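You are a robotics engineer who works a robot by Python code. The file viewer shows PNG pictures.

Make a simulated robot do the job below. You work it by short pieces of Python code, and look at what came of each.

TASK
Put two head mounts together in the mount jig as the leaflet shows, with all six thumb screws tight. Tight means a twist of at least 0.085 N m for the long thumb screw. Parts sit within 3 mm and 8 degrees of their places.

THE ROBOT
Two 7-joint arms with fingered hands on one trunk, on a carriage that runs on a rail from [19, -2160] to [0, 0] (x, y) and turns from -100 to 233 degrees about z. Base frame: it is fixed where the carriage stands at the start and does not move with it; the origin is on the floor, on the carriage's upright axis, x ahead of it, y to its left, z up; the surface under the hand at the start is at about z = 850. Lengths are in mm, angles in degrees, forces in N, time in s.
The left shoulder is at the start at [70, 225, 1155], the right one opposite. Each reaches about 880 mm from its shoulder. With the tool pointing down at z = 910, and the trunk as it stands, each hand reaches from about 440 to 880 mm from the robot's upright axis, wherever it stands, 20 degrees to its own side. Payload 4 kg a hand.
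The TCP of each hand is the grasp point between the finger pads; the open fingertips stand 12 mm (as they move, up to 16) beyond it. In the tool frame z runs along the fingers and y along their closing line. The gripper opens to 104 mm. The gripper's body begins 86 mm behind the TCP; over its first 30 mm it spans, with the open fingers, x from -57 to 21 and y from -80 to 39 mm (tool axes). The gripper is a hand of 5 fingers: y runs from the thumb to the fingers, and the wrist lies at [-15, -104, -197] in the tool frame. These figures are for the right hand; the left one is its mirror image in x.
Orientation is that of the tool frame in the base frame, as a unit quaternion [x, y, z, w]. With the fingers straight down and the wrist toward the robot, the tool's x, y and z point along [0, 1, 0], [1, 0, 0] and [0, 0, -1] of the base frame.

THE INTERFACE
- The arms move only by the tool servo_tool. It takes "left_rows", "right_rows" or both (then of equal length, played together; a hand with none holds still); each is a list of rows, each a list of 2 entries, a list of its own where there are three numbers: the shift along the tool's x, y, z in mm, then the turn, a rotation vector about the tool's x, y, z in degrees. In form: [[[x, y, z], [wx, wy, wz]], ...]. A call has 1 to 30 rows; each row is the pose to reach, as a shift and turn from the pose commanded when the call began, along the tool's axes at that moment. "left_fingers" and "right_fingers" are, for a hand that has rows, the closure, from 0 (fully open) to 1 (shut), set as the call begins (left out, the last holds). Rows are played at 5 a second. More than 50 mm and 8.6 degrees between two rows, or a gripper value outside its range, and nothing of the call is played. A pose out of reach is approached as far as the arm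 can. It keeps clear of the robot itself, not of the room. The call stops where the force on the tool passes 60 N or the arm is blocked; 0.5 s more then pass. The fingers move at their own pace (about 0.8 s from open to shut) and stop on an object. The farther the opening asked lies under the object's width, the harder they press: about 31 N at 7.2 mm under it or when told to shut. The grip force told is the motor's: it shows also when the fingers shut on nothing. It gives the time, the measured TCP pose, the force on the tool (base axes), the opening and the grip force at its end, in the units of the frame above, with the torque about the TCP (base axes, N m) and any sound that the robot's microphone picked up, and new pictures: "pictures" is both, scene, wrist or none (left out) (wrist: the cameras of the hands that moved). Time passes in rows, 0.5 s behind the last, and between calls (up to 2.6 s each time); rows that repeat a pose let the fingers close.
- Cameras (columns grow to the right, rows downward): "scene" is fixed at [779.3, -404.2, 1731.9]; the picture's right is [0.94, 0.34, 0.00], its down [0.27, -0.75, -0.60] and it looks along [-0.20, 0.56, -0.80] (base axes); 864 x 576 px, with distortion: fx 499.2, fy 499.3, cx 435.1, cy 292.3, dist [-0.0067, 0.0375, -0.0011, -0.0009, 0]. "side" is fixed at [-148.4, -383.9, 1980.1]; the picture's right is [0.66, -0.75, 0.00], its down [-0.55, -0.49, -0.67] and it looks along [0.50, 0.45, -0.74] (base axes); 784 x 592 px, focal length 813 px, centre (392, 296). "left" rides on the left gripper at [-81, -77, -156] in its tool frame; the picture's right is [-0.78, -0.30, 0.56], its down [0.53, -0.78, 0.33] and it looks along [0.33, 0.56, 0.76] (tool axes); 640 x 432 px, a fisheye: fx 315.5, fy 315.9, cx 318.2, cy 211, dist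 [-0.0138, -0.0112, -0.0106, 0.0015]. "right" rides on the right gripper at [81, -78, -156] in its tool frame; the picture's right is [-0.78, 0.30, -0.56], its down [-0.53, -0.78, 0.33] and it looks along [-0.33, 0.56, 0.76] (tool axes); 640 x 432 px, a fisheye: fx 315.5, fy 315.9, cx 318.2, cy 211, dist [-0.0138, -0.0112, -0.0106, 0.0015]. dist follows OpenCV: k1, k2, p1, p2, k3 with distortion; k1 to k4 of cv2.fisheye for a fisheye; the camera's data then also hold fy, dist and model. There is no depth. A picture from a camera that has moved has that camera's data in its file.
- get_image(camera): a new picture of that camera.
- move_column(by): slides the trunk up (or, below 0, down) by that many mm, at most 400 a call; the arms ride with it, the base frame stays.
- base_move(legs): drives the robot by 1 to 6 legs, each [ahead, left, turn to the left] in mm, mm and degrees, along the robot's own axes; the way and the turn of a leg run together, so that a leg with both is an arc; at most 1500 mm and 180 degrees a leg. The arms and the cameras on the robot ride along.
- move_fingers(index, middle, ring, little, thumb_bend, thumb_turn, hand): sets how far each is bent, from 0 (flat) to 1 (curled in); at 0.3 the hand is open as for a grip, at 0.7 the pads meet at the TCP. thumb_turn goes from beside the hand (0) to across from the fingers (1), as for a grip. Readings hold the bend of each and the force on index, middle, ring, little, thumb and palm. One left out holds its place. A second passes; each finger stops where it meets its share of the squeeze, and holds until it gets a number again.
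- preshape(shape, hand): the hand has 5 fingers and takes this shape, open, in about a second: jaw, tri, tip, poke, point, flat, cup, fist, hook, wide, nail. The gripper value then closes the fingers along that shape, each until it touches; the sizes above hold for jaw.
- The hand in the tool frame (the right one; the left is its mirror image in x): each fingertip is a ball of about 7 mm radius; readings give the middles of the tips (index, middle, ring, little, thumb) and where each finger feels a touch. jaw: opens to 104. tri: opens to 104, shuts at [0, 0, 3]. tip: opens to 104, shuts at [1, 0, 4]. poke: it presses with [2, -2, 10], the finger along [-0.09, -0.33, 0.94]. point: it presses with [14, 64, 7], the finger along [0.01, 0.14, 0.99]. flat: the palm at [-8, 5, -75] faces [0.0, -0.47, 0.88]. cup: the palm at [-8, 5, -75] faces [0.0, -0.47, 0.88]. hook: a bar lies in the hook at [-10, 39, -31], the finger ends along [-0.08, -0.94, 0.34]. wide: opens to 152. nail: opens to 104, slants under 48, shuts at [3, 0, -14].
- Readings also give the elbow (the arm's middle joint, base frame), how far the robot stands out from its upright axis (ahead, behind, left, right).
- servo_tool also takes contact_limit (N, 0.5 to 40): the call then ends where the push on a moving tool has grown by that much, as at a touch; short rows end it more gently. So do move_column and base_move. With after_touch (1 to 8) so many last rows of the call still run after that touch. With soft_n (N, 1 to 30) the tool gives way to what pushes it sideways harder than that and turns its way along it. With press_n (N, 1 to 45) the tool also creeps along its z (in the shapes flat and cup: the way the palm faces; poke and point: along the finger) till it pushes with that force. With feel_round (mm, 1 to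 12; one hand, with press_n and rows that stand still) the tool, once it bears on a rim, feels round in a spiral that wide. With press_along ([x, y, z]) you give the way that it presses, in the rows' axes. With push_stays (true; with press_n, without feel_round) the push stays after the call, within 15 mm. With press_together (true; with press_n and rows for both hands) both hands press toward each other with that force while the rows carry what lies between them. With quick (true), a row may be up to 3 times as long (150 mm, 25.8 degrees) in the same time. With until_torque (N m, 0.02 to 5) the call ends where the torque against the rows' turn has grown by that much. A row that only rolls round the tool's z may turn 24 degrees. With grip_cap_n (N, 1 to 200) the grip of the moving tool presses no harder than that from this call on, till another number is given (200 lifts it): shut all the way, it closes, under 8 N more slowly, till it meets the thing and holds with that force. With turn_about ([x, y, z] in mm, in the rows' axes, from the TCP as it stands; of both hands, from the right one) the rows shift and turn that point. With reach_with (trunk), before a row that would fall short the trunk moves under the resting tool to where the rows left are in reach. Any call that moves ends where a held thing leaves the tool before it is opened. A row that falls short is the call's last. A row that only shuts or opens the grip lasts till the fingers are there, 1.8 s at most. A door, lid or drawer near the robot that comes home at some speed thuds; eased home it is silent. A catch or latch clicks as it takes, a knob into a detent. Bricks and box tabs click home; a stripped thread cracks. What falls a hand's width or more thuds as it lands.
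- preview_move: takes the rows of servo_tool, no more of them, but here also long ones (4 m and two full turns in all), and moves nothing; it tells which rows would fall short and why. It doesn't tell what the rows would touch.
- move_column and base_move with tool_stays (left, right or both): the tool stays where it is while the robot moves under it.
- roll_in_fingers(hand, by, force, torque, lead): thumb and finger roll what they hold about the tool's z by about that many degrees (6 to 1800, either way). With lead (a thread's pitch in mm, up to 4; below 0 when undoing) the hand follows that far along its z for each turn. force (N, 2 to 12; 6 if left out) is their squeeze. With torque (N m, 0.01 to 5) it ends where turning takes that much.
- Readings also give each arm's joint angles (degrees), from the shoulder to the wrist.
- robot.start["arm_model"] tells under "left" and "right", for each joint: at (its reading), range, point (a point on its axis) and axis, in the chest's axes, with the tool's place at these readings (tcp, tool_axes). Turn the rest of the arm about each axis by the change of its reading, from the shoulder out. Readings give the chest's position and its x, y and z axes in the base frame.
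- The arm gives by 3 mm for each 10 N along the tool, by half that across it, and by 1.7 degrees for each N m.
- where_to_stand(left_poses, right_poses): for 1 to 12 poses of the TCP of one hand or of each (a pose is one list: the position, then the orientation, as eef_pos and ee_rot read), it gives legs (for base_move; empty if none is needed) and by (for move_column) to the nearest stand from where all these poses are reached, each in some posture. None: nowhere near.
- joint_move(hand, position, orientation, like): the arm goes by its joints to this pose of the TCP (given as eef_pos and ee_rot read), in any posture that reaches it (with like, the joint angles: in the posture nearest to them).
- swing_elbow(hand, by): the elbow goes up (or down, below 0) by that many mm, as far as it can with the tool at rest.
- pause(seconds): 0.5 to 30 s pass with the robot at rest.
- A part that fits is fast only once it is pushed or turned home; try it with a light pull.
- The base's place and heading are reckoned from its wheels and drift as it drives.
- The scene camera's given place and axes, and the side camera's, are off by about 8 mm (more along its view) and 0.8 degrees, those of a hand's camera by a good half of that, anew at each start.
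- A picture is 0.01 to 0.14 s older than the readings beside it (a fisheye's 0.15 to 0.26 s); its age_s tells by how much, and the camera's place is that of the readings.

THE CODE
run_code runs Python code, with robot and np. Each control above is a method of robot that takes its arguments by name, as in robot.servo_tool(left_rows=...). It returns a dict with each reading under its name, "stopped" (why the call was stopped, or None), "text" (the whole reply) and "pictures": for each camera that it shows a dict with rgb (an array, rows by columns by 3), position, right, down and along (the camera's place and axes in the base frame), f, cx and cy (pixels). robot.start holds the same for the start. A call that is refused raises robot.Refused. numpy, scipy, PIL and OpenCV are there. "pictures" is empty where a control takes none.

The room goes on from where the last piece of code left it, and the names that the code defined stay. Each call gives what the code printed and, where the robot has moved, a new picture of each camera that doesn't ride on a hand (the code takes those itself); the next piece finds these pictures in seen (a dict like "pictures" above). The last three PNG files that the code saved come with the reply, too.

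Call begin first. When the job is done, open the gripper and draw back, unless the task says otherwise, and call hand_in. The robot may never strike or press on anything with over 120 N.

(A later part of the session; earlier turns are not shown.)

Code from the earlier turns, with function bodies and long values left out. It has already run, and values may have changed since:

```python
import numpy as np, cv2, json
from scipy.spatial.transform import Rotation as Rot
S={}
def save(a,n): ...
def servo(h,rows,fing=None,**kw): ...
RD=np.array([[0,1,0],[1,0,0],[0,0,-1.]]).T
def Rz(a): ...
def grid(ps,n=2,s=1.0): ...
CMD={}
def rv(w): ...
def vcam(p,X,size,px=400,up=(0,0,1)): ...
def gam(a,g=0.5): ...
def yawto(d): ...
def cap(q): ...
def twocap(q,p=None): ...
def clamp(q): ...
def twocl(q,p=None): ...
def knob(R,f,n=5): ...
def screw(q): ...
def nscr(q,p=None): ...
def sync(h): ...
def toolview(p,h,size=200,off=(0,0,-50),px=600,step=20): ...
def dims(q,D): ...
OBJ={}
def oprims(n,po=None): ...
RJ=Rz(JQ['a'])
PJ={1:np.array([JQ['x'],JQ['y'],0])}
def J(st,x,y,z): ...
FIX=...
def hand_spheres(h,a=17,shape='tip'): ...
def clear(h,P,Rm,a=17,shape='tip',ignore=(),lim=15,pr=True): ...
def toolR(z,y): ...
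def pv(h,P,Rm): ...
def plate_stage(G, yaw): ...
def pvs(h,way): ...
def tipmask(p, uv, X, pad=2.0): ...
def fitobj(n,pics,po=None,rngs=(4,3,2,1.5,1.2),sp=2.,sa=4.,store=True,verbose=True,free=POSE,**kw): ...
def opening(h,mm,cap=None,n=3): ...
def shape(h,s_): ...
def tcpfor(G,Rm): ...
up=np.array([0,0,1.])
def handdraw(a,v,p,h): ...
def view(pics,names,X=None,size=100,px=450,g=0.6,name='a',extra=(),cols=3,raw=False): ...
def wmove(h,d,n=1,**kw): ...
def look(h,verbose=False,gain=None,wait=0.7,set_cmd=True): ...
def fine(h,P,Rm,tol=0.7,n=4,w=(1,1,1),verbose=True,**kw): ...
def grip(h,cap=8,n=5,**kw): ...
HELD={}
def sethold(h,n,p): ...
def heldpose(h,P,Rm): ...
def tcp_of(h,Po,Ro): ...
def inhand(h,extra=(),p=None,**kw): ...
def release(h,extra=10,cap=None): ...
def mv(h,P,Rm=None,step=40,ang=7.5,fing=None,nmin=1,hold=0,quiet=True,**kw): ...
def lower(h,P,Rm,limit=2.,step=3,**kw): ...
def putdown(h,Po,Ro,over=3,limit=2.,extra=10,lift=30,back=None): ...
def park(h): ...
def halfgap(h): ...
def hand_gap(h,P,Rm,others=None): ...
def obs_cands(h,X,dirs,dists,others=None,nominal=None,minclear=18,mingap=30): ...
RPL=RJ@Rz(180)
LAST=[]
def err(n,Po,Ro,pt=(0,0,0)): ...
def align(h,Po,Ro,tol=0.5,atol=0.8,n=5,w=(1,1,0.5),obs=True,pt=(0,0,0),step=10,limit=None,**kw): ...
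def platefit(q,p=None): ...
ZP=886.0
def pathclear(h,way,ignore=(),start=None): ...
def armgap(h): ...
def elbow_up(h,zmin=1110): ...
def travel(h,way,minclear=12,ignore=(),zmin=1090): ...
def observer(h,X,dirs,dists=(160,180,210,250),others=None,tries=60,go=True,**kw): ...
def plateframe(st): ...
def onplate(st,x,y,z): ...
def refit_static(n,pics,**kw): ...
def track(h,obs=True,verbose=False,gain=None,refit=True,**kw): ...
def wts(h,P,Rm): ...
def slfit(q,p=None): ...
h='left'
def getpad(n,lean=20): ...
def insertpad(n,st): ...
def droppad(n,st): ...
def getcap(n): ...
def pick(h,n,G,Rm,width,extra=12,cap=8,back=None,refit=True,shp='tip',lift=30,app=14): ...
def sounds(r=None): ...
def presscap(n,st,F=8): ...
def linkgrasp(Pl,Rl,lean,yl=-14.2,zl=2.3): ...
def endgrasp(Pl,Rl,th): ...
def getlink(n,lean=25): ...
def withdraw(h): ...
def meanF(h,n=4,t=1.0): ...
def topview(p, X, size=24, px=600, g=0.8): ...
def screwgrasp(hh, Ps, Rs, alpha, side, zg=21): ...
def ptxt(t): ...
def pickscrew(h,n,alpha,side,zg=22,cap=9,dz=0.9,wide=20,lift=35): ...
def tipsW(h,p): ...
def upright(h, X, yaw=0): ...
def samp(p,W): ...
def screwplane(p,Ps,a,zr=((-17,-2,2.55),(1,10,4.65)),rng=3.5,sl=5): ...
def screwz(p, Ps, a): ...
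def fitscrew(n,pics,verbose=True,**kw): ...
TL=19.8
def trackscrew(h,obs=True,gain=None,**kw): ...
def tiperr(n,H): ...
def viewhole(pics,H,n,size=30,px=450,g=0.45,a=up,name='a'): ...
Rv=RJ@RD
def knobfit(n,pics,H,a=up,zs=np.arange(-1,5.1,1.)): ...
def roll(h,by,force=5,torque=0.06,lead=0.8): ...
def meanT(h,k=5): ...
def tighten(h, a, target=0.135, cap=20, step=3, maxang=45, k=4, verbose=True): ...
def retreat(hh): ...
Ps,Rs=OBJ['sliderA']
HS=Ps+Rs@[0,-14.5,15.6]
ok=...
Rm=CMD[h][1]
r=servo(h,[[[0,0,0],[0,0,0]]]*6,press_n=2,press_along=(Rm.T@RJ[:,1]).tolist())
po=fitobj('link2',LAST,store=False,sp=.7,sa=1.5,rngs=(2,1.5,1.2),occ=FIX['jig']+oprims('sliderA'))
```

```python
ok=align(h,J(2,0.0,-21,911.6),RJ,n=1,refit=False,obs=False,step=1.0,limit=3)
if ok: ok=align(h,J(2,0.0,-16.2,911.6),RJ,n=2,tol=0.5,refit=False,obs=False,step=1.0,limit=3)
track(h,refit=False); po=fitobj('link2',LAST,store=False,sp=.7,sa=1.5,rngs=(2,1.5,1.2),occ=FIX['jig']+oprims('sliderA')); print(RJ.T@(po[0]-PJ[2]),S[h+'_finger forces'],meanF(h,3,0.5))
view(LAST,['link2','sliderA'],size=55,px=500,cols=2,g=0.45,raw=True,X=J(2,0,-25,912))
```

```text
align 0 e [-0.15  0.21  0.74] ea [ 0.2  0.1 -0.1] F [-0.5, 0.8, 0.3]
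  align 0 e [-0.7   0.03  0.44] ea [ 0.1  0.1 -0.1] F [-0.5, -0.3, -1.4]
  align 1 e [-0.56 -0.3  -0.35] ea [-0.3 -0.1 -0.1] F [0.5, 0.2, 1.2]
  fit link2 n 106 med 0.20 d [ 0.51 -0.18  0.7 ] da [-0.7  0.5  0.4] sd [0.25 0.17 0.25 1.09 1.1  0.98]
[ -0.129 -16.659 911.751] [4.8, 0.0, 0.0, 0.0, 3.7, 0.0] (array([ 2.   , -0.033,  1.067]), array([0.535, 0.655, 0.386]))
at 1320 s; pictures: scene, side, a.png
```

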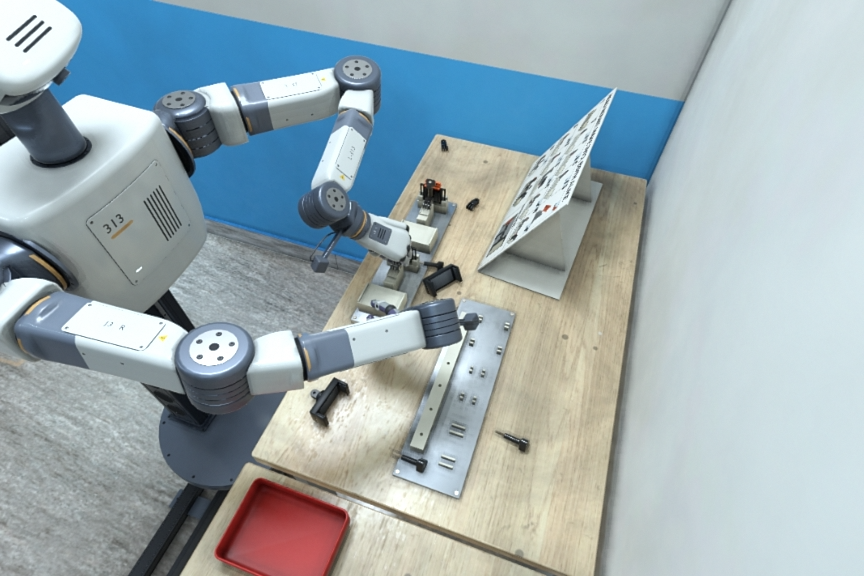

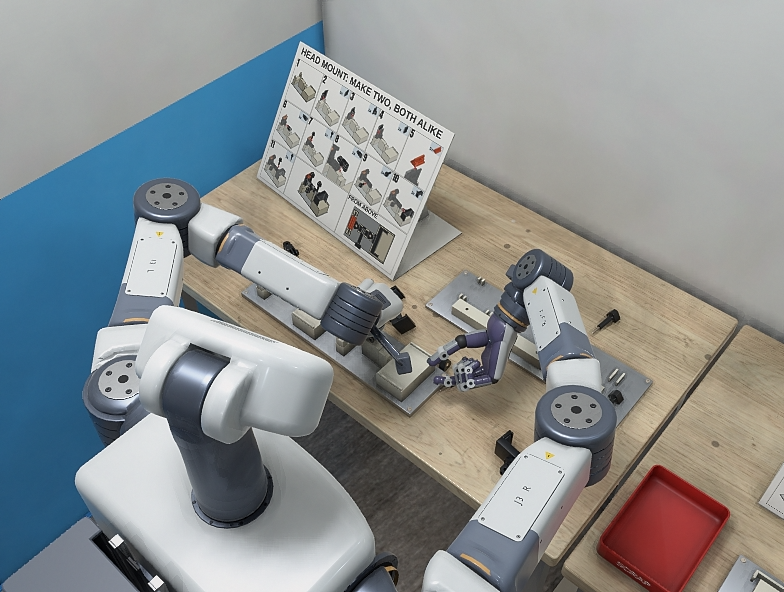

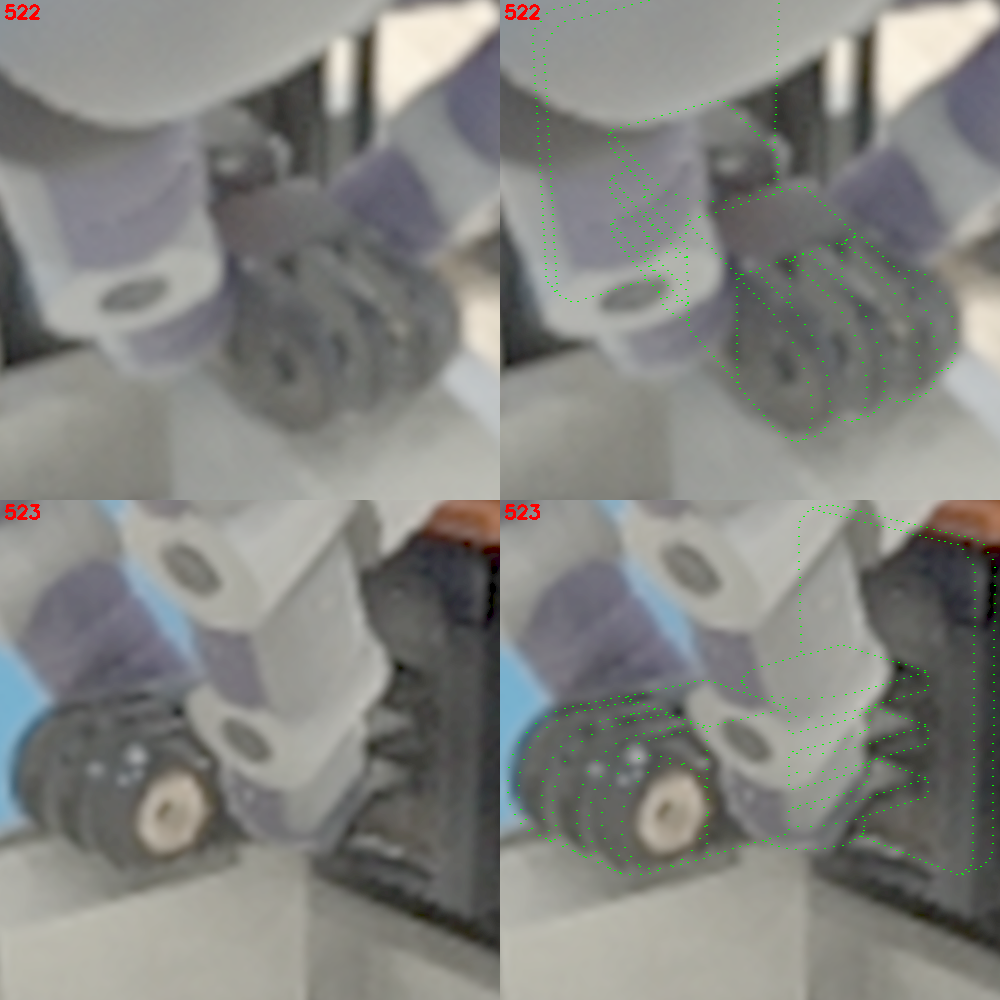

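```python
wmove(h,[0.4,0.4,0.4]); release(h,8); P,Rm=CMD[h]
mv(h,P-25*Rm[:,2]+[0,-3,0],Rm,step=6,contact_limit=4); wmove(h,[0,-10,40],2); opening(h,45)
p1=look(h,gain=1); p3=look('right'); retreat('right')
way=observer(h,J(2,0,-17,919),[[0,-0.12,1],[0,-0.2,1]],dists=(170,190,220)); p2=look(h)
fitobj('link2',[p1,p2,p3],sp=1,sa=1.5,occ=FIX['jig']+oprims('sliderA')); print(err('link2',J(2,0,0,0),RJ)); refit_static('plateA',[p1,p2,p3]); print(err('plateA',J(2,0,0,ZP),RPL))
X=J(2,0,-17,919.3); print(RJ.T@(p2['position']-X))
a=topview(p2,X,24,500); cv2.circle(a,(250,250),int(2.6*500/24),(0,255,0),1); cv2.circle(a,(250,250),int(7.5*500/24),(0,255,0),1)
save(grid([a,gam(vcam(p3,J(2,0,-25,912),55,500)['rgb'],0.45)],2),'a')
```

```text
parked [120.0, 78.7, -98.5, 122.9, -99.6, 77.8, -134.6]
  observer left try 0 dist 170 P [549. 337. 941.] z [-0.05  0.17 -0.98] y [ 0.99  0.13 -0.03] gap 442
  elbow [222.7, 529.7, 1142.2] (120, 'screw3')
  fit link2 n 349 med 0.25 d [ 0.24 -0.09  0.42] da [-0.3  0.1 -0.3] sd [0.08 0.1  0.14 0.64 0.57 0.31]
(array([ -0.245, -16.545, 911.556]), array([-0.613, -0.011, -0.387]))
  fit plateA n 872 med 0.46 d [-0.22  0.11  0.04] da [-0.6 -0.3  0.3] sd [0.05 0.06 0.09 0.17 0.18 0.14]
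(array([0.493, 0.094, 0.251]), array([ 0.168, -0.24 , -0.13 ]))
[ -3.937 -22.417 165.86 ]
at 1339 s; pictures: scene, side, a.png
```

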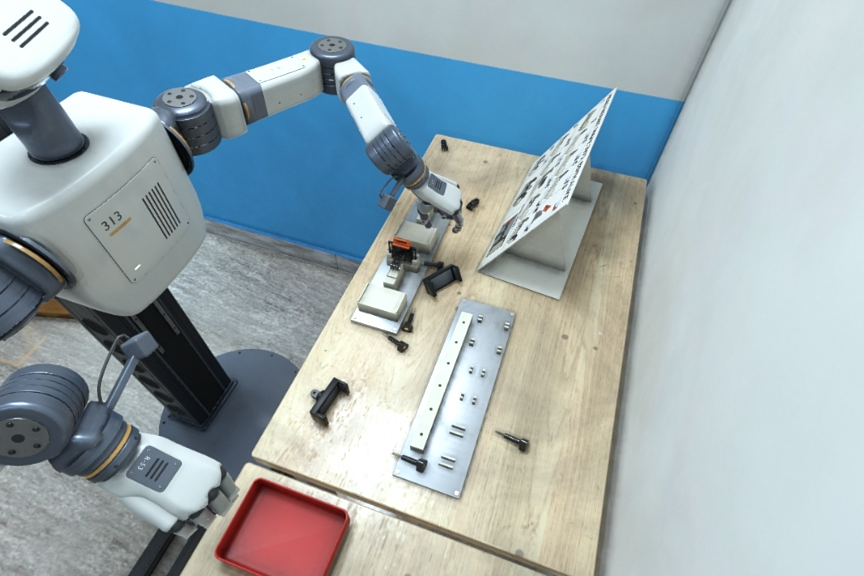

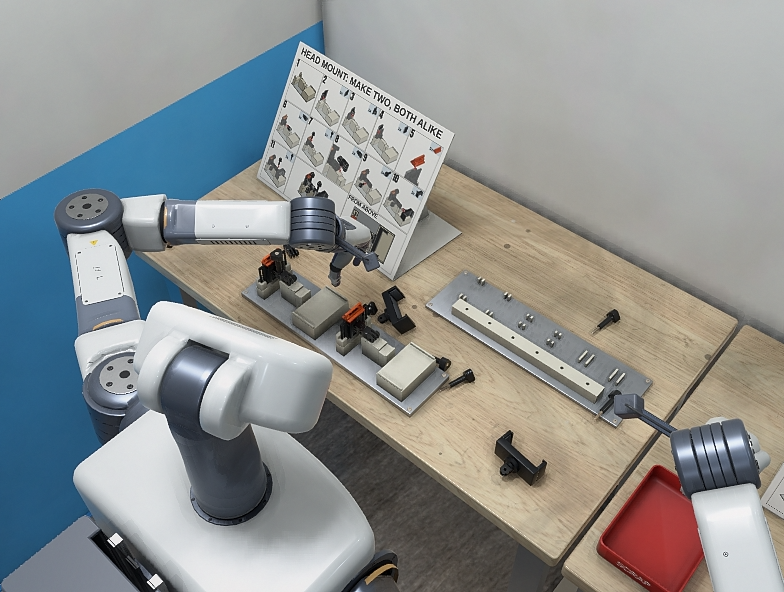

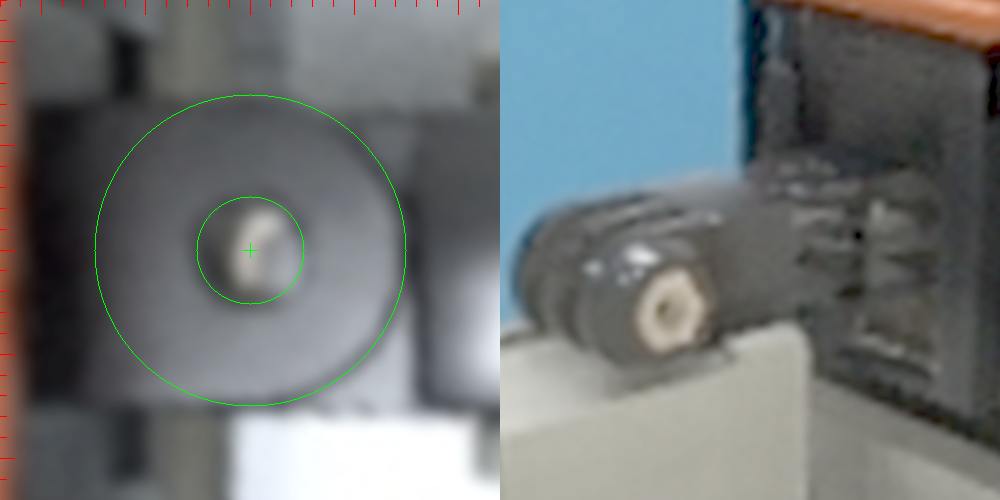

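```python
def pickscrew(h,n,alpha,side,zg=22,cap=7,dz=3.0,wide=18,lift=35,refit=True):
    G,Rm=screwgrasp(h,*OBJ[n],alpha,side,zg); Pg=tcpfor(G+[0,0,dz],Rm); opening(h,wide)
    p1=look(h,gain=1); p2=fine(h,Pg+22*up,Rm,tol=1.0,n=2,step=15)
    if refit: fitobj(n,[p1,p2],sp=1.0,sa=2.,free=['x','y','rz'])
    G,Rm=screwgrasp(h,*OBJ[n],alpha,side,zg); Pg=tcpfor(G+[0,0,dz],Rm)
    fine(h,Pg+8*up,Rm,tol=0.9,n=2,step=8); fine(h,Pg+1.0*up,Rm,tol=0.7,n=3,step=2.5,contact_limit=3,w=(1,1,0.4))
    r=servo(h,[[[0,0,0],[0,0,0]]]*5,press_n=1.5,press_along=(Rm.T@-up).tolist()); p=look(h,gain=1); print('  down e',np.round(p['Pt']-Pg,2),S[h+'_wrist_force'],S[h+'_finger forces'],r.get(h+'_touch'))
    grip(h,cap,n=6); p=look(h,gain=1); sethold(h,n,p)
    wmove(h,[0,0,8],3); wmove(h,[0,0,lift-8],2); p=inhand(h,sp=1.,sa=3.); print('  open',S[h+'_opening'],S[h+'_finger forces'],S[h+'_touch']); return p
n='screw2'; G,Rm=screwgrasp(h,*OBJ[n],50,1,22); Pg=tcpfor(G+[0,0,3],Rm); opening(h,18); print(clear(h,Pg,Rm,16.5,ignore=[n]))
travel(h,[(CMD[h][0]*[1,1,0]+[0,0,1040],CMD[h][1]),([540,150,1050],Rz(-70)@RD),(Pg+[0,0,150],Rm),(Pg+55*up,Rm)])
p=pickscrew(h,n,50,1); view([p],[n],size=90,px=500,cols=2,g=0.6,raw=True); print(HELD)
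```

```text
clear [(2.9, 'table', 'indextip'), (5.5, 'screw1', 'thumb'), (12.1, 'jig', 'thumbtip')]
[(2.9, 'table', 'indextip'), (5.5, 'screw1', 'thumb'), (12.1, 'jig', 'thumbtip')]
  at [546.  71. 919.] elbow [405.4, 261.5, 1104.6] clear (19.2, 'jig', 'thumb') arm (86, 'capA')
  fine 2 e [-0.46 -0.1   0.46] ea [ 0.05 -0.06  0.01] nm 323
  fit screw2 n 189 med 0.31 d [0.12 0.03 0.  ] da [ 0.   0.  -0.4] sd [0.16 0.11 0.29]
  fine 2 e [-0.33 -0.51 -0.79] ea [ 0.01 -0.08 -0.06] nm 358
  fine 2 e [ 0.57 -0.28  0.17] ea [ 0.03 -0.08 -0.07] nm 378
  down e [ 0.61 -0.29 -0.92] [0.2, 0.0, 0.8] [0.0, 0.1, 0.0, 0.0, 0.1, 0.1] [None, None, None, None, [6.0, -17.1, 11.8]]
  grip open 5.2 force 3.0 ff [3.1, 0.0, 0.1, 0.0, 4.6, 0.0] F [0.1, -0.6, 2.2] tips [-1.4  9.9  3.6] [ -0.5 -10.8   2.6] None
  fit screw2 n 69 med 0.16 d [-0.78  0.42  0.06] da [-0.9 -0.8 -1.8] sd [0.42 0.36 0.88 2.39 2.62 1.36]
  open 5.3 [2.9, 0.1, 0.0, 0.0, 2.9, 0.1] [[-0.8, 4.3, 4.0], None, None, None, [-0.9, -4.8, 3.7]]
{'left': ('screw2', array([-16.378,  -0.933,  19.916]), array([[-0.656, -0.014,  0.755],
       [ 0.011,  1.   ,  0.028],
       [-0.755,  0.027, -0.656]]))}
at 1365 s; pictures: scene, side, a.png
```

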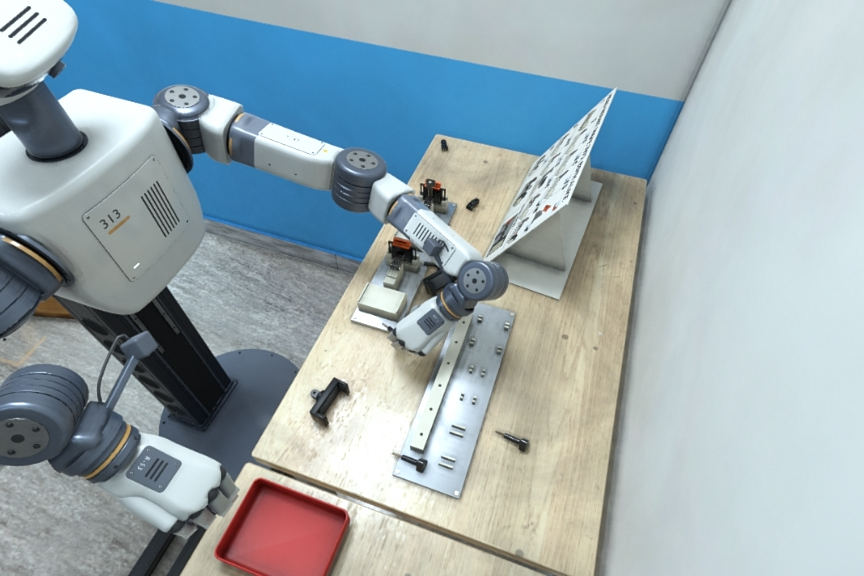

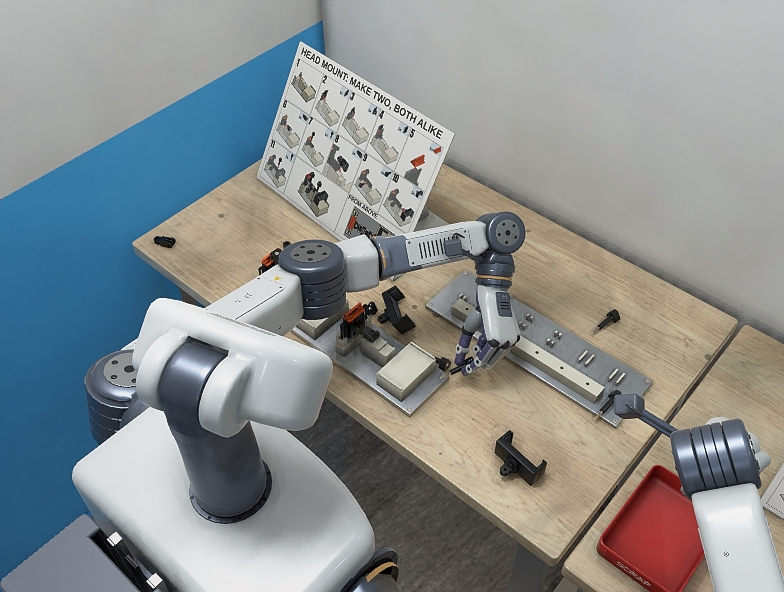

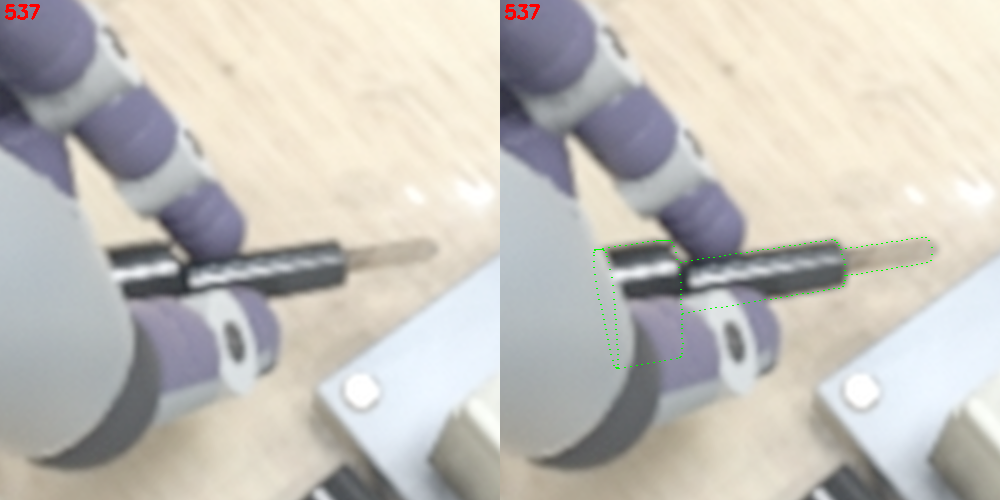

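```python
HOLE=J(2,-0.1,-16.8,919.3)
Pa,Ra=upright(h,J(2,0,-50,975),0); Ph,Rh=upright(h,HOLE+[0,-2,TL+10],0); Pl,Rl=upright(h,HOLE+[0,0,8],0)
print(clear(h,Pl,Rl,12,ignore=[n]))
w=Rot.from_matrix(Ra@CMD[h][1].T).as_rotvec(degrees=True); Rmid=rv(w*0.5)@CMD[h][1]
travel(h,[(np.array([540,70,950.]),CMD[h][1]),(np.array([520,100,1000.]),Rmid),(Pa,Ra)],ignore=[n]); p=look(h,gain=1); inhand(h,p=p,sp=1,sa=2); print(S[h+'_finger forces'])
Ph,Rh=upright(h,HOLE+[0,-3,TL+10],0); mv(h,Ph,Rh,step=10); look(h,gain=1)
way=observer('right',HOLE+[0,0,15],[[0.95,-0.3,0.3],[0.85,-0.5,0.3],[0.75,-0.6,0.3],[0.6,-0.8,0.35]],dists=(200,240,280,320),others=[CMD[h],(Pl,Rl),(HOLE+[0,0,45],Rv)],tries=200)
trackscrew(h,obs=way is not None); fitscrew(n,LAST); sethold(h,n,LAST[0]); print(tiperr(n,HOLE),S[h+'_finger forces'])
viewhole(LAST,HOLE,n,size=60)
```

```text
clear [(3.3, 'capA', 'thumbtip'), (8.8, 'sliderA', 'thumbtip'), (9.2, 'plateA', 'indextip'), (12.1, 'padB', 'indextip')]
[(3.3, 'capA', 'thumbtip'), (8.8, 'sliderA', 'thumbtip'), (9.2, 'plateA', 'indextip'), (12.1, 'padB', 'indextip')]
  at [ 483.  205. 1000.] elbow [369.0, 358.6, 1261.1] clear (99,) arm (138, 'capA')
  fit screw2 n 79 med 0.22 d [ 0.11  0.05 -0.42] da [ 0.6  0.7 -0. ] sd [0.42 0.83 0.43 1.77 0.98 1.7 ]
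[2.6, 0.1, 0.1, 0.0, 2.6, 0.0]
  observer right try 2 dist 240 P [489.  85. 934.] z [-0.9   0.44 -0.04] y [-0.03 -0.14 -0.99] gap 65
  elbow [402.5, -184.0, 1108.4] (94, 'jig')
  screwfit [(np.float64(-0.05), np.float64(1.2)), (np.float64(1.25), np.float64(-2.2))] dz [ 0.1 -0. ] d [-0.5  -1.19  0.05] axis [0.007 0.047 0.999]
  screwfit [(np.float64(-0.05), np.float64(0.0)), (np.float64(-0.05), np.float64(0.0))] dz [ 0.1 -0.1] d [ 0.06  0.01 -0.  ] axis [0.007 0.047 0.999]
[-1.57 -4.6  10.87] [2.5, 0.0, 0.0, 0.0, 2.5, 0.0]
at 1380 s; pictures: scene, side, a.png
```

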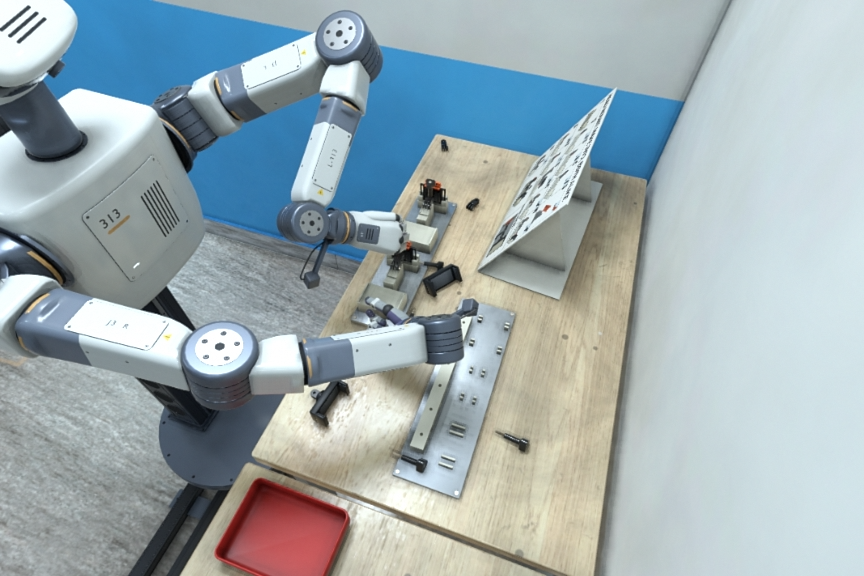

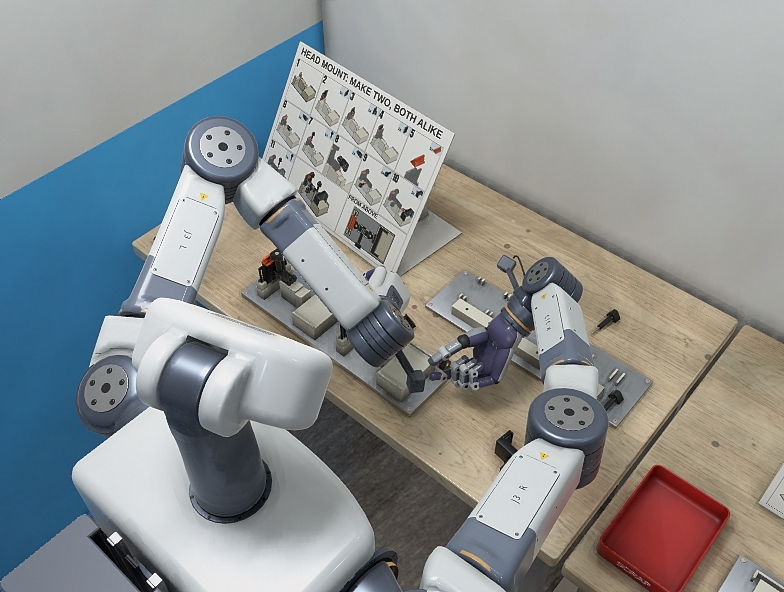

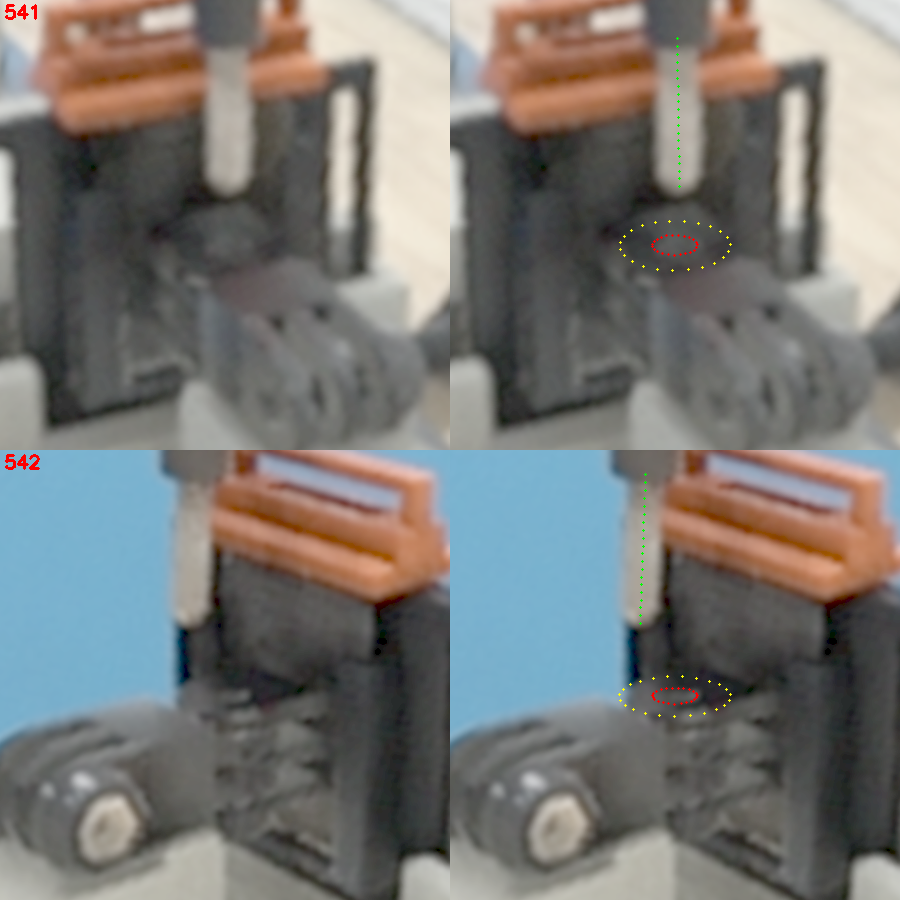

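```python
def aimscrew(h,n,H,yaw=0,k=4):
    for i in range(k):
        Ph,Rh=upright(h,H+[0,0,TL+3],yaw); mv(h,Ph,Rh,step=4,nmin=2)
        if i<2: trackscrew(h,rng=2,sl=3)
        else: p=look(h); OBJ[n]=heldpose(h,p['Pt'],p['Rt'])
        e=tiperr(n,H); print(e,S[h+'_finger forces'])
        if i>0 and np.abs(e[:2]).max()<0.55 and np.abs(OBJ[n][1][:2,2]).max()<0.03: break
def sinkscrew(h,n,H,d,yaw=0,limit=2):
    Ph,Rh=upright(h,H+[0,0,TL-d],yaw); r=mv(h,Ph,Rh,step=1.0,contact_limit=limit); p=look(h,gain=1 if r['stopped'] else None); OBJ[n]=heldpose(h,p['Pt'],p['Rt']); print(tiperr(n,H),S[h+'_wrist_force'],S[h+'_finger forces']); return p
aimscrew(h,n,HOLE); p=sinkscrew(h,n,HOLE,5)
LAST[:]=[p,look('right')]; viewhole(LAST,HOLE,n,size=50)
```

```text
screwfit [(np.float64(-0.45), np.float64(-2.2)), (np.float64(0.3), np.float64(-0.5))] dz [0.2 0.3] d [ 0.23 -0.57  0.25] axis [ 0.031 -0.017  0.999]
[ 0.31 -0.68  3.03] [2.6, 0.0, 0.0, 0.1, 2.6, 0.0]
  screwfit [(np.float64(0.35), np.float64(1.8)), (np.float64(0.15), np.float64(0.0))] dz [-0.1 -0.4] d [-0.34  0.08 -0.25] axis [-0.021  0.019  1.   ]
[ 0.01 -0.28  2.25] [2.6, 0.0, 0.1, 0.0, 2.5, 0.1]
[ 0.81  0.02 -4.47] [-0.3, 0.2, -0.4] [2.5, 0.0, 0.0, 0.1, 2.5, 0.0]
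at 1388 s; pictures: scene, side, a.png
```

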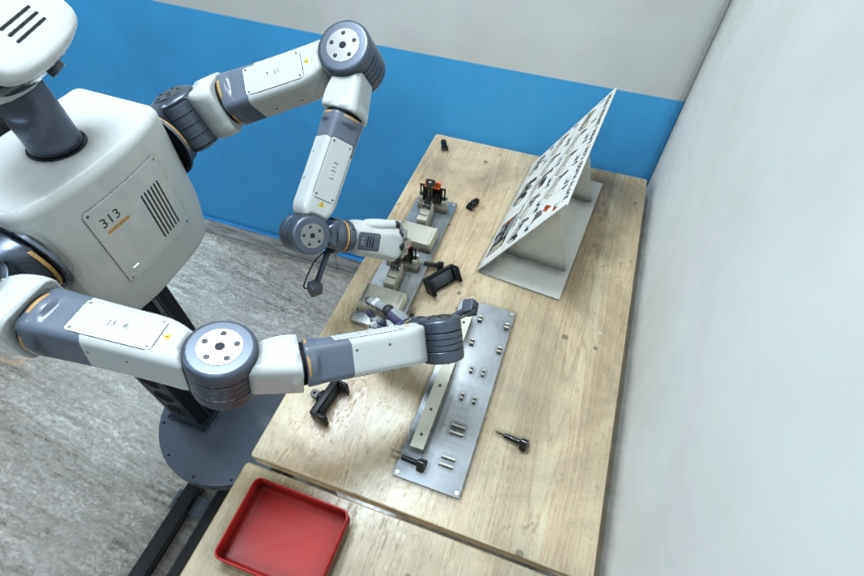

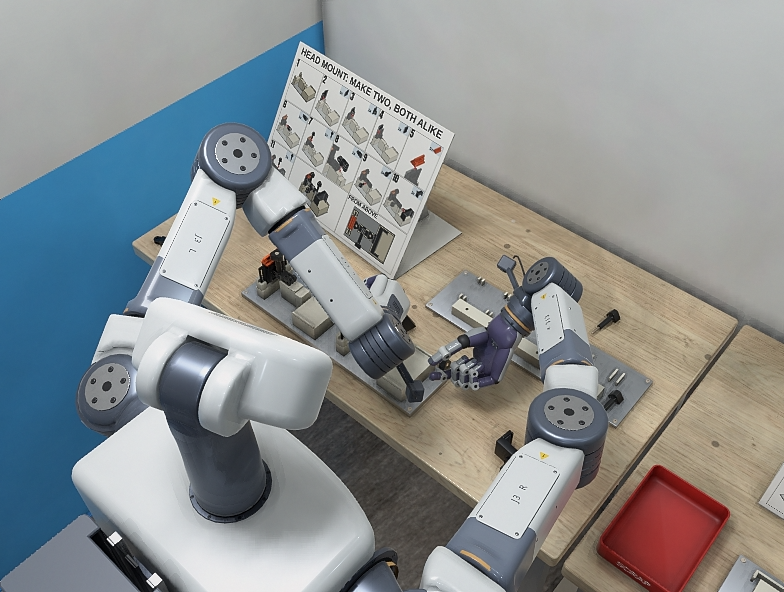

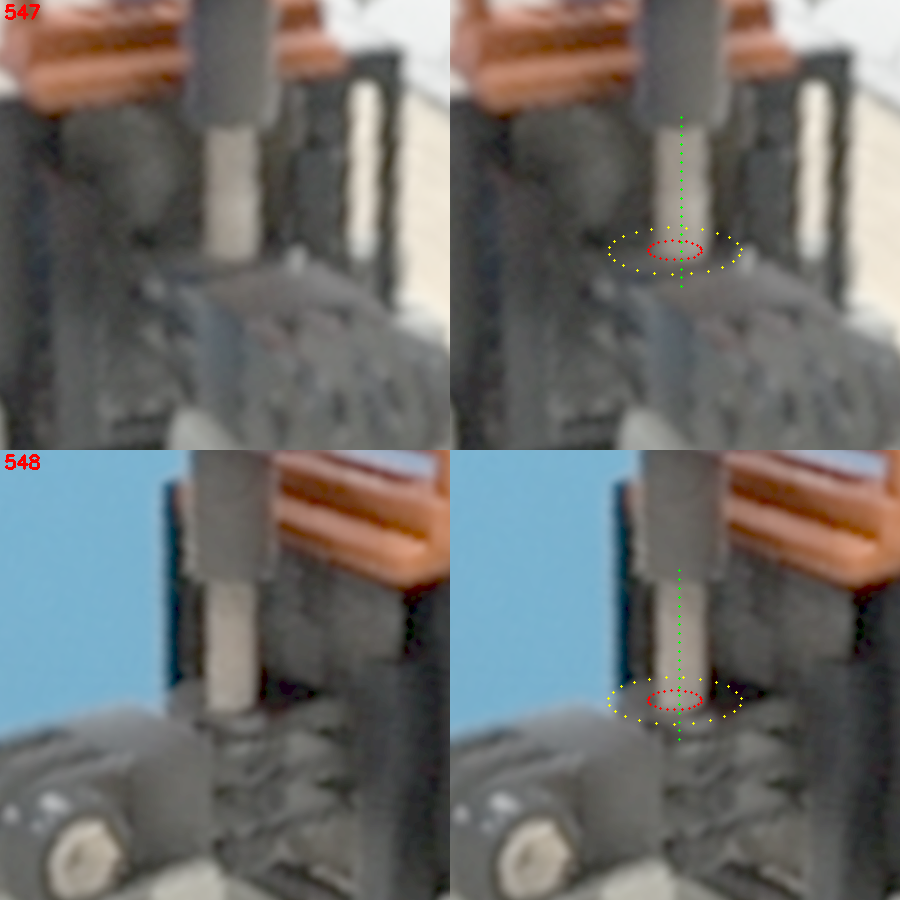

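```python
p=sinkscrew(h,n,HOLE,12)
if tiperr(n,HOLE)[2]<-9:
    opening(h,12,n=3); opening(h,34,n=3); HELD.pop(h); print(sounds())
    P,Rm=CMD[h]; mv(h,P+[0,-22,8],Rm,step=5,contact_limit=3); OBJ[n]=(HOLE+[0,0,3.3],OBJ[n][1])
    P,Rm=CMD[h]; print(hand_gap(h,P+[0,0,50],Rm)); mv(h,P+[0,0,50],Rm); opening(h,38)
    travel(h,[(HOLE+[0,-10,100],Rv)]); p1=look(h,gain=1); fine(h,HOLE+[0,0,70],Rv,tol=1,n=2); p2=look(h); p3=look('right'); knobfit(n,[p2,p3],HOLE)
    view([p2,p3],[n],size=70,px=450,cols=2,g=0.5,raw=True,X=HOLE+[0,0,22])
```

```text
[ -0.26  -0.03 -12.1 ] [0.6, 0.1, 0.0] [2.5, 0.0, 0.1, 0.0, 2.5, 0.0]
[]
85.05142136745134
  at [ 483.  232. 1019.] elbow [216.5, 521.1, 1243.9] clear (36.2, 'screw2', 'thumbtip') arm (197, 'screw2')
  fine 2 e [ 0.34 -0.5   0.27] ea [-0.08  0.18 -0.01] nm 432
  knob: gap 3.29 angle 27 off [-0.1 -1.4 40.8] n 228 med 0.43
at 1403 s; pictures: scene, side, a.png
```

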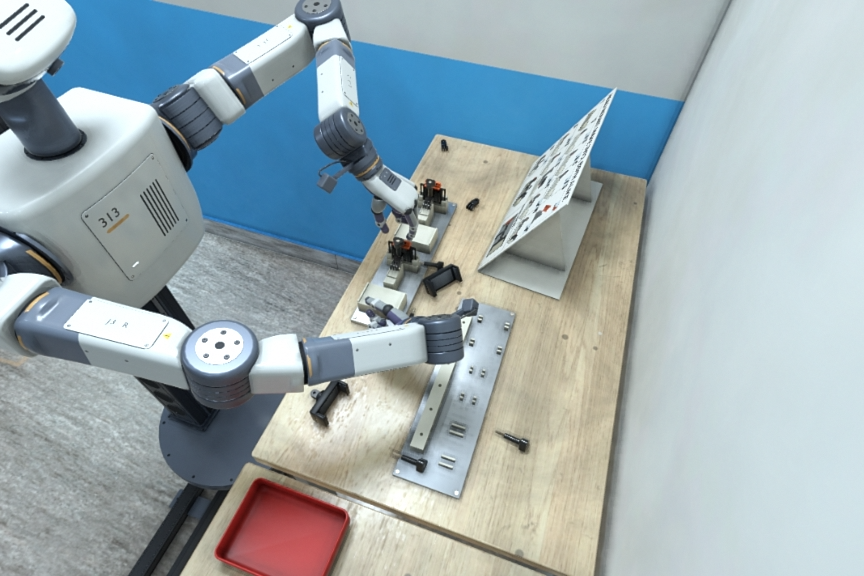

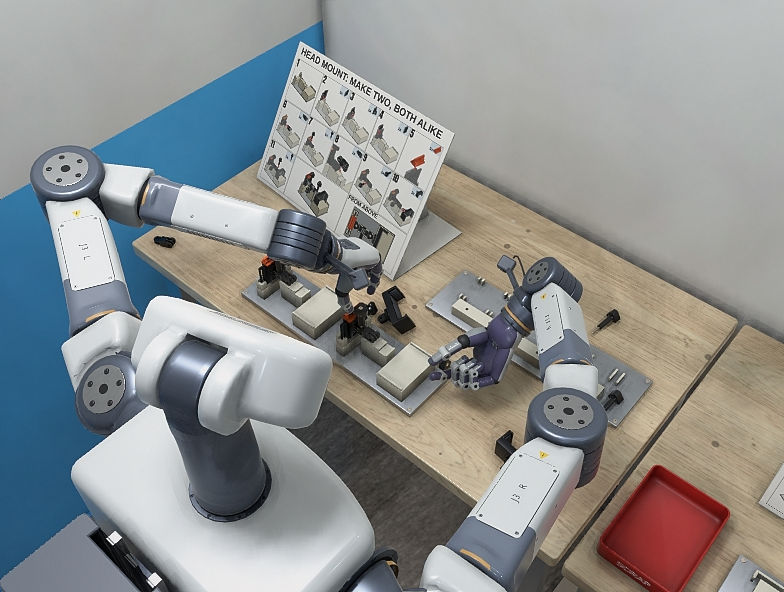

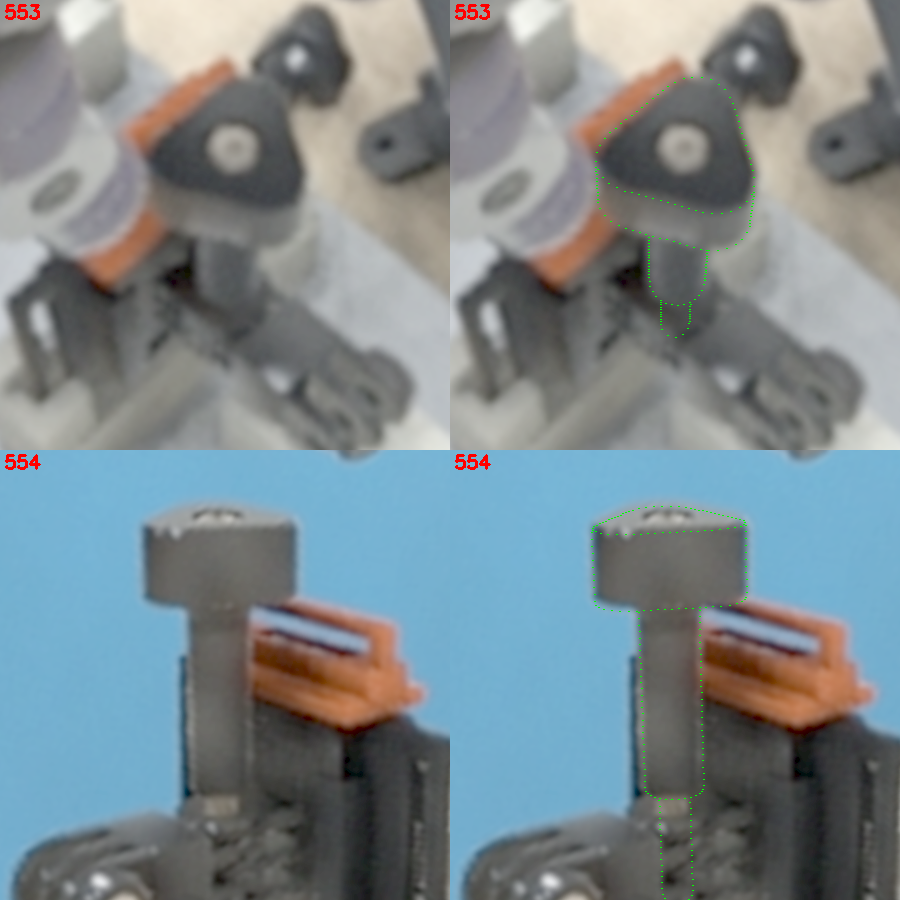

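```python
K=HOLE+[0,-0.6,41.5]; Pg=tcpfor(K,Rv); opening(h,32)
fine(h,Pg+8*up,Rv,tol=0.8,n=2,step=10); p=fine(h,Pg,Rv,tol=0.7,n=3,step=3,contact_limit=3)
for i in range(3):
    r=roll(h,700,force=5,torque=0.06); p=look(h,gain=1); p3=look('right'); print(p['Pt']-Pg); knobfit(n,[p,p3],HOLE)
    if r['stopped'] or (OBJ[n][0]-HOLE)[2]<0.3: break
view([p,p3],[n],size=70,px=450,cols=2,g=0.5,raw=True,X=HOLE+[0,0,22])
```

```text
fine 2 e [ 0.31  0.48 -0.41] ea [-0.02  0.17 -0.03] nm 432
  fine 3 e [ 0.2  -0.06  0.24] ea [-0.02  0.17 -0.04] nm 441
  roll ['fingers rolled: 700.0', 'strokes: 19'] None t 1451.8 F [-0.7, 0.1, -0.7] T [-0.01, -0.02, 0.03] open 28.7 []
[-0.104  0.195 -1.134]
  knob: gap 1.58 angle 109 off [ 0.  -1.2 39.1] n 168 med 0.33
  roll ['fingers rolled: 530.0', 'strokes: 14', 'stopped: the twist at the wrist rose to the torque asked for'] the twist at the wrist rose to the torque asked for t 1493.3 F [-1.0, -0.8, 0.1] T [-0.01, -0.02, -0.01] open 40.7 []
[-0.496  0.064 -0.02 ]
  knob: gap 0.22 angle 64 off [-0.5 -0.7 37.7] n 177 med 0.30
at 1495 s; pictures: scene, side, a.png
```

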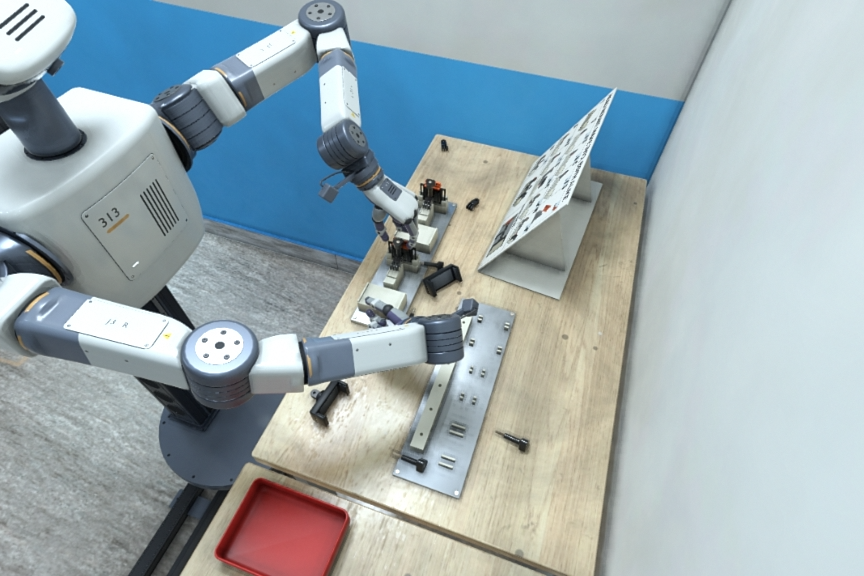

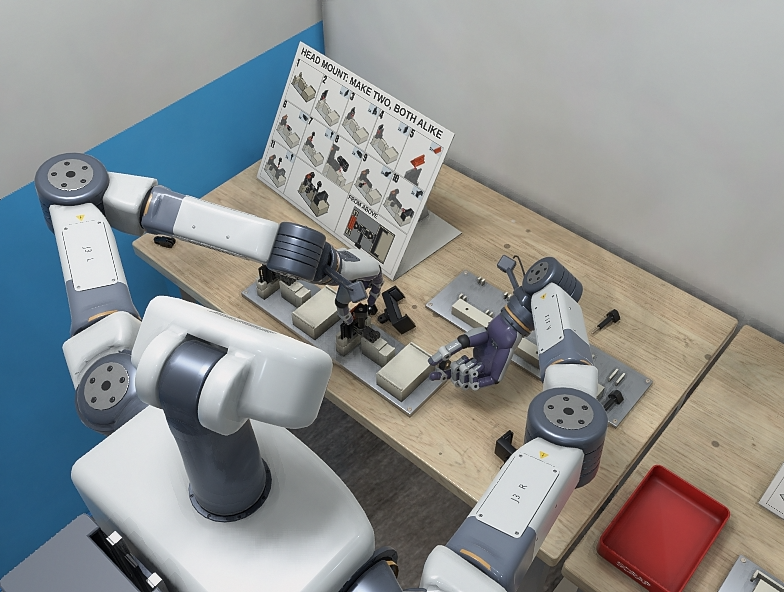

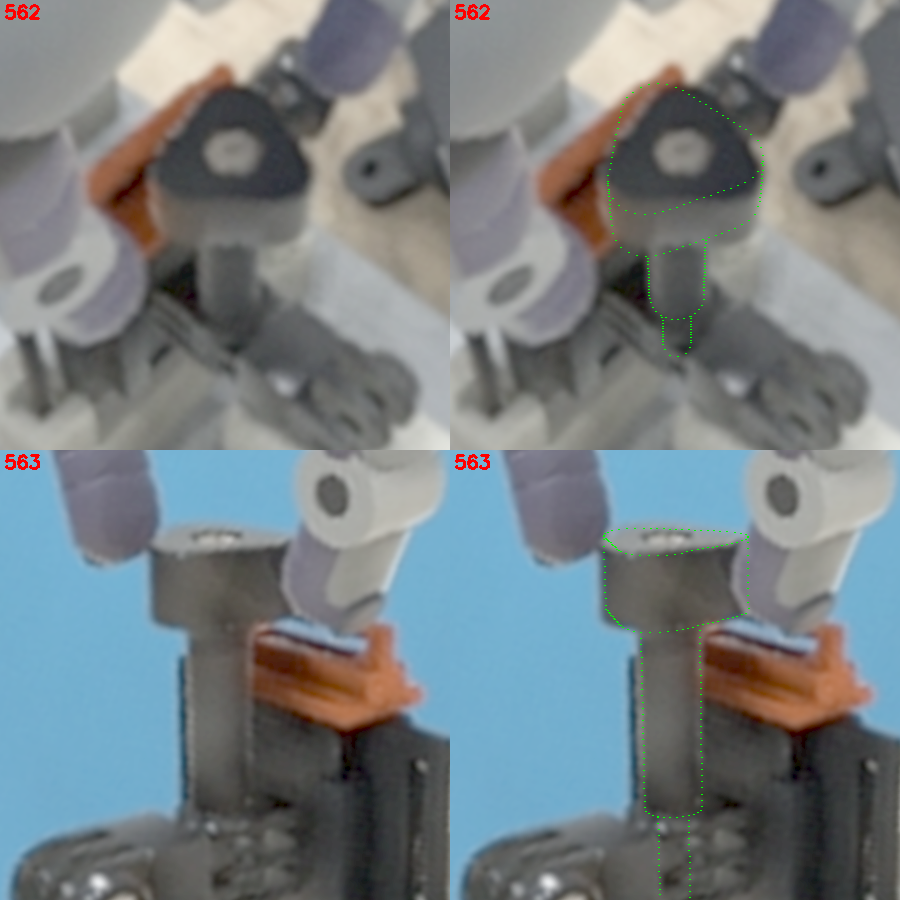

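```python
opening(h,32); K=HOLE+[-0.3,-0.6,38.0]; Rg=Rz(16)@Rv; print(hand_gap(h,tcpfor(K,Rg),Rg),hand_gap(h,tcpfor(K,Rg),Rz(-30)@Rv)); fine(h,tcpfor(K,Rg),Rg,tol=0.6,n=3,contact_limit=3); pa=look(h)
t,ang=tighten(h,up,maxang=45); pb=look(h)
K=HOLE+[0,0,43.2]; save(grid([topview(pa,K,40,450,0.5),topview(pb,K,40,450,0.5)],2),'a')
```

```text
132.1239009273891 123.66862870975352
  fine 1 e [ 0.1  -0.27  0.25] ea [ 0.41 -0.28 -0.12] nm 339
  grip open 15.6 force 8.6 ff [8.9, 0.0, 0.1, 0.0, 8.1, 0.0] F [-0.5, 0.2, 0.4] tips [ 0.  14.   4.1] [  0.  -18.7   2. ] None
  base T [ 0.005 -0.013  0.028] F [0.3 0.2 0.3]
  ang 3 twist -0.017 T [-0.02 -0.02 -0.02] F [ 1.2 -3.2 -0.3] ff 16.3 13.8 []
  ang 6 twist -0.020 T [ 0.   -0.05 -0.02] F [ 1.4 -3.7  0.2] ff 16.5 13.7 []
  ang 9 twist 0.018 T [-0.   -0.05  0.02] F [ 0.9 -3.   0.2] ff 16.0 13.5 []
  ang 12 twist 0.040 T [ 0.   -0.04  0.04] F [ 1.2 -3.2 -0.1] ff 15.6 14.0 []
  ang 15 twist 0.060 T [-0.01 -0.03  0.06] F [ 0.8 -3.  -0.3] ff 14.7 14.4 []
  ang 18 twist 0.091 T [-0.01 -0.01  0.09] F [-0.4 -3.9 -0.2] ff 15.3 15.7 []
  ang 21 twist 0.110 T [-0.02 -0.02  0.11] F [ 0.5 -5.   0.5] ff 15.3 17.4 []
  ang 24 twist 0.137 T [-0.01 -0.01  0.14] F [ 0.7 -4.7 -0.3] ff 14.4 18.2 []
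at 1534 s; pictures: scene, side, a.png
```

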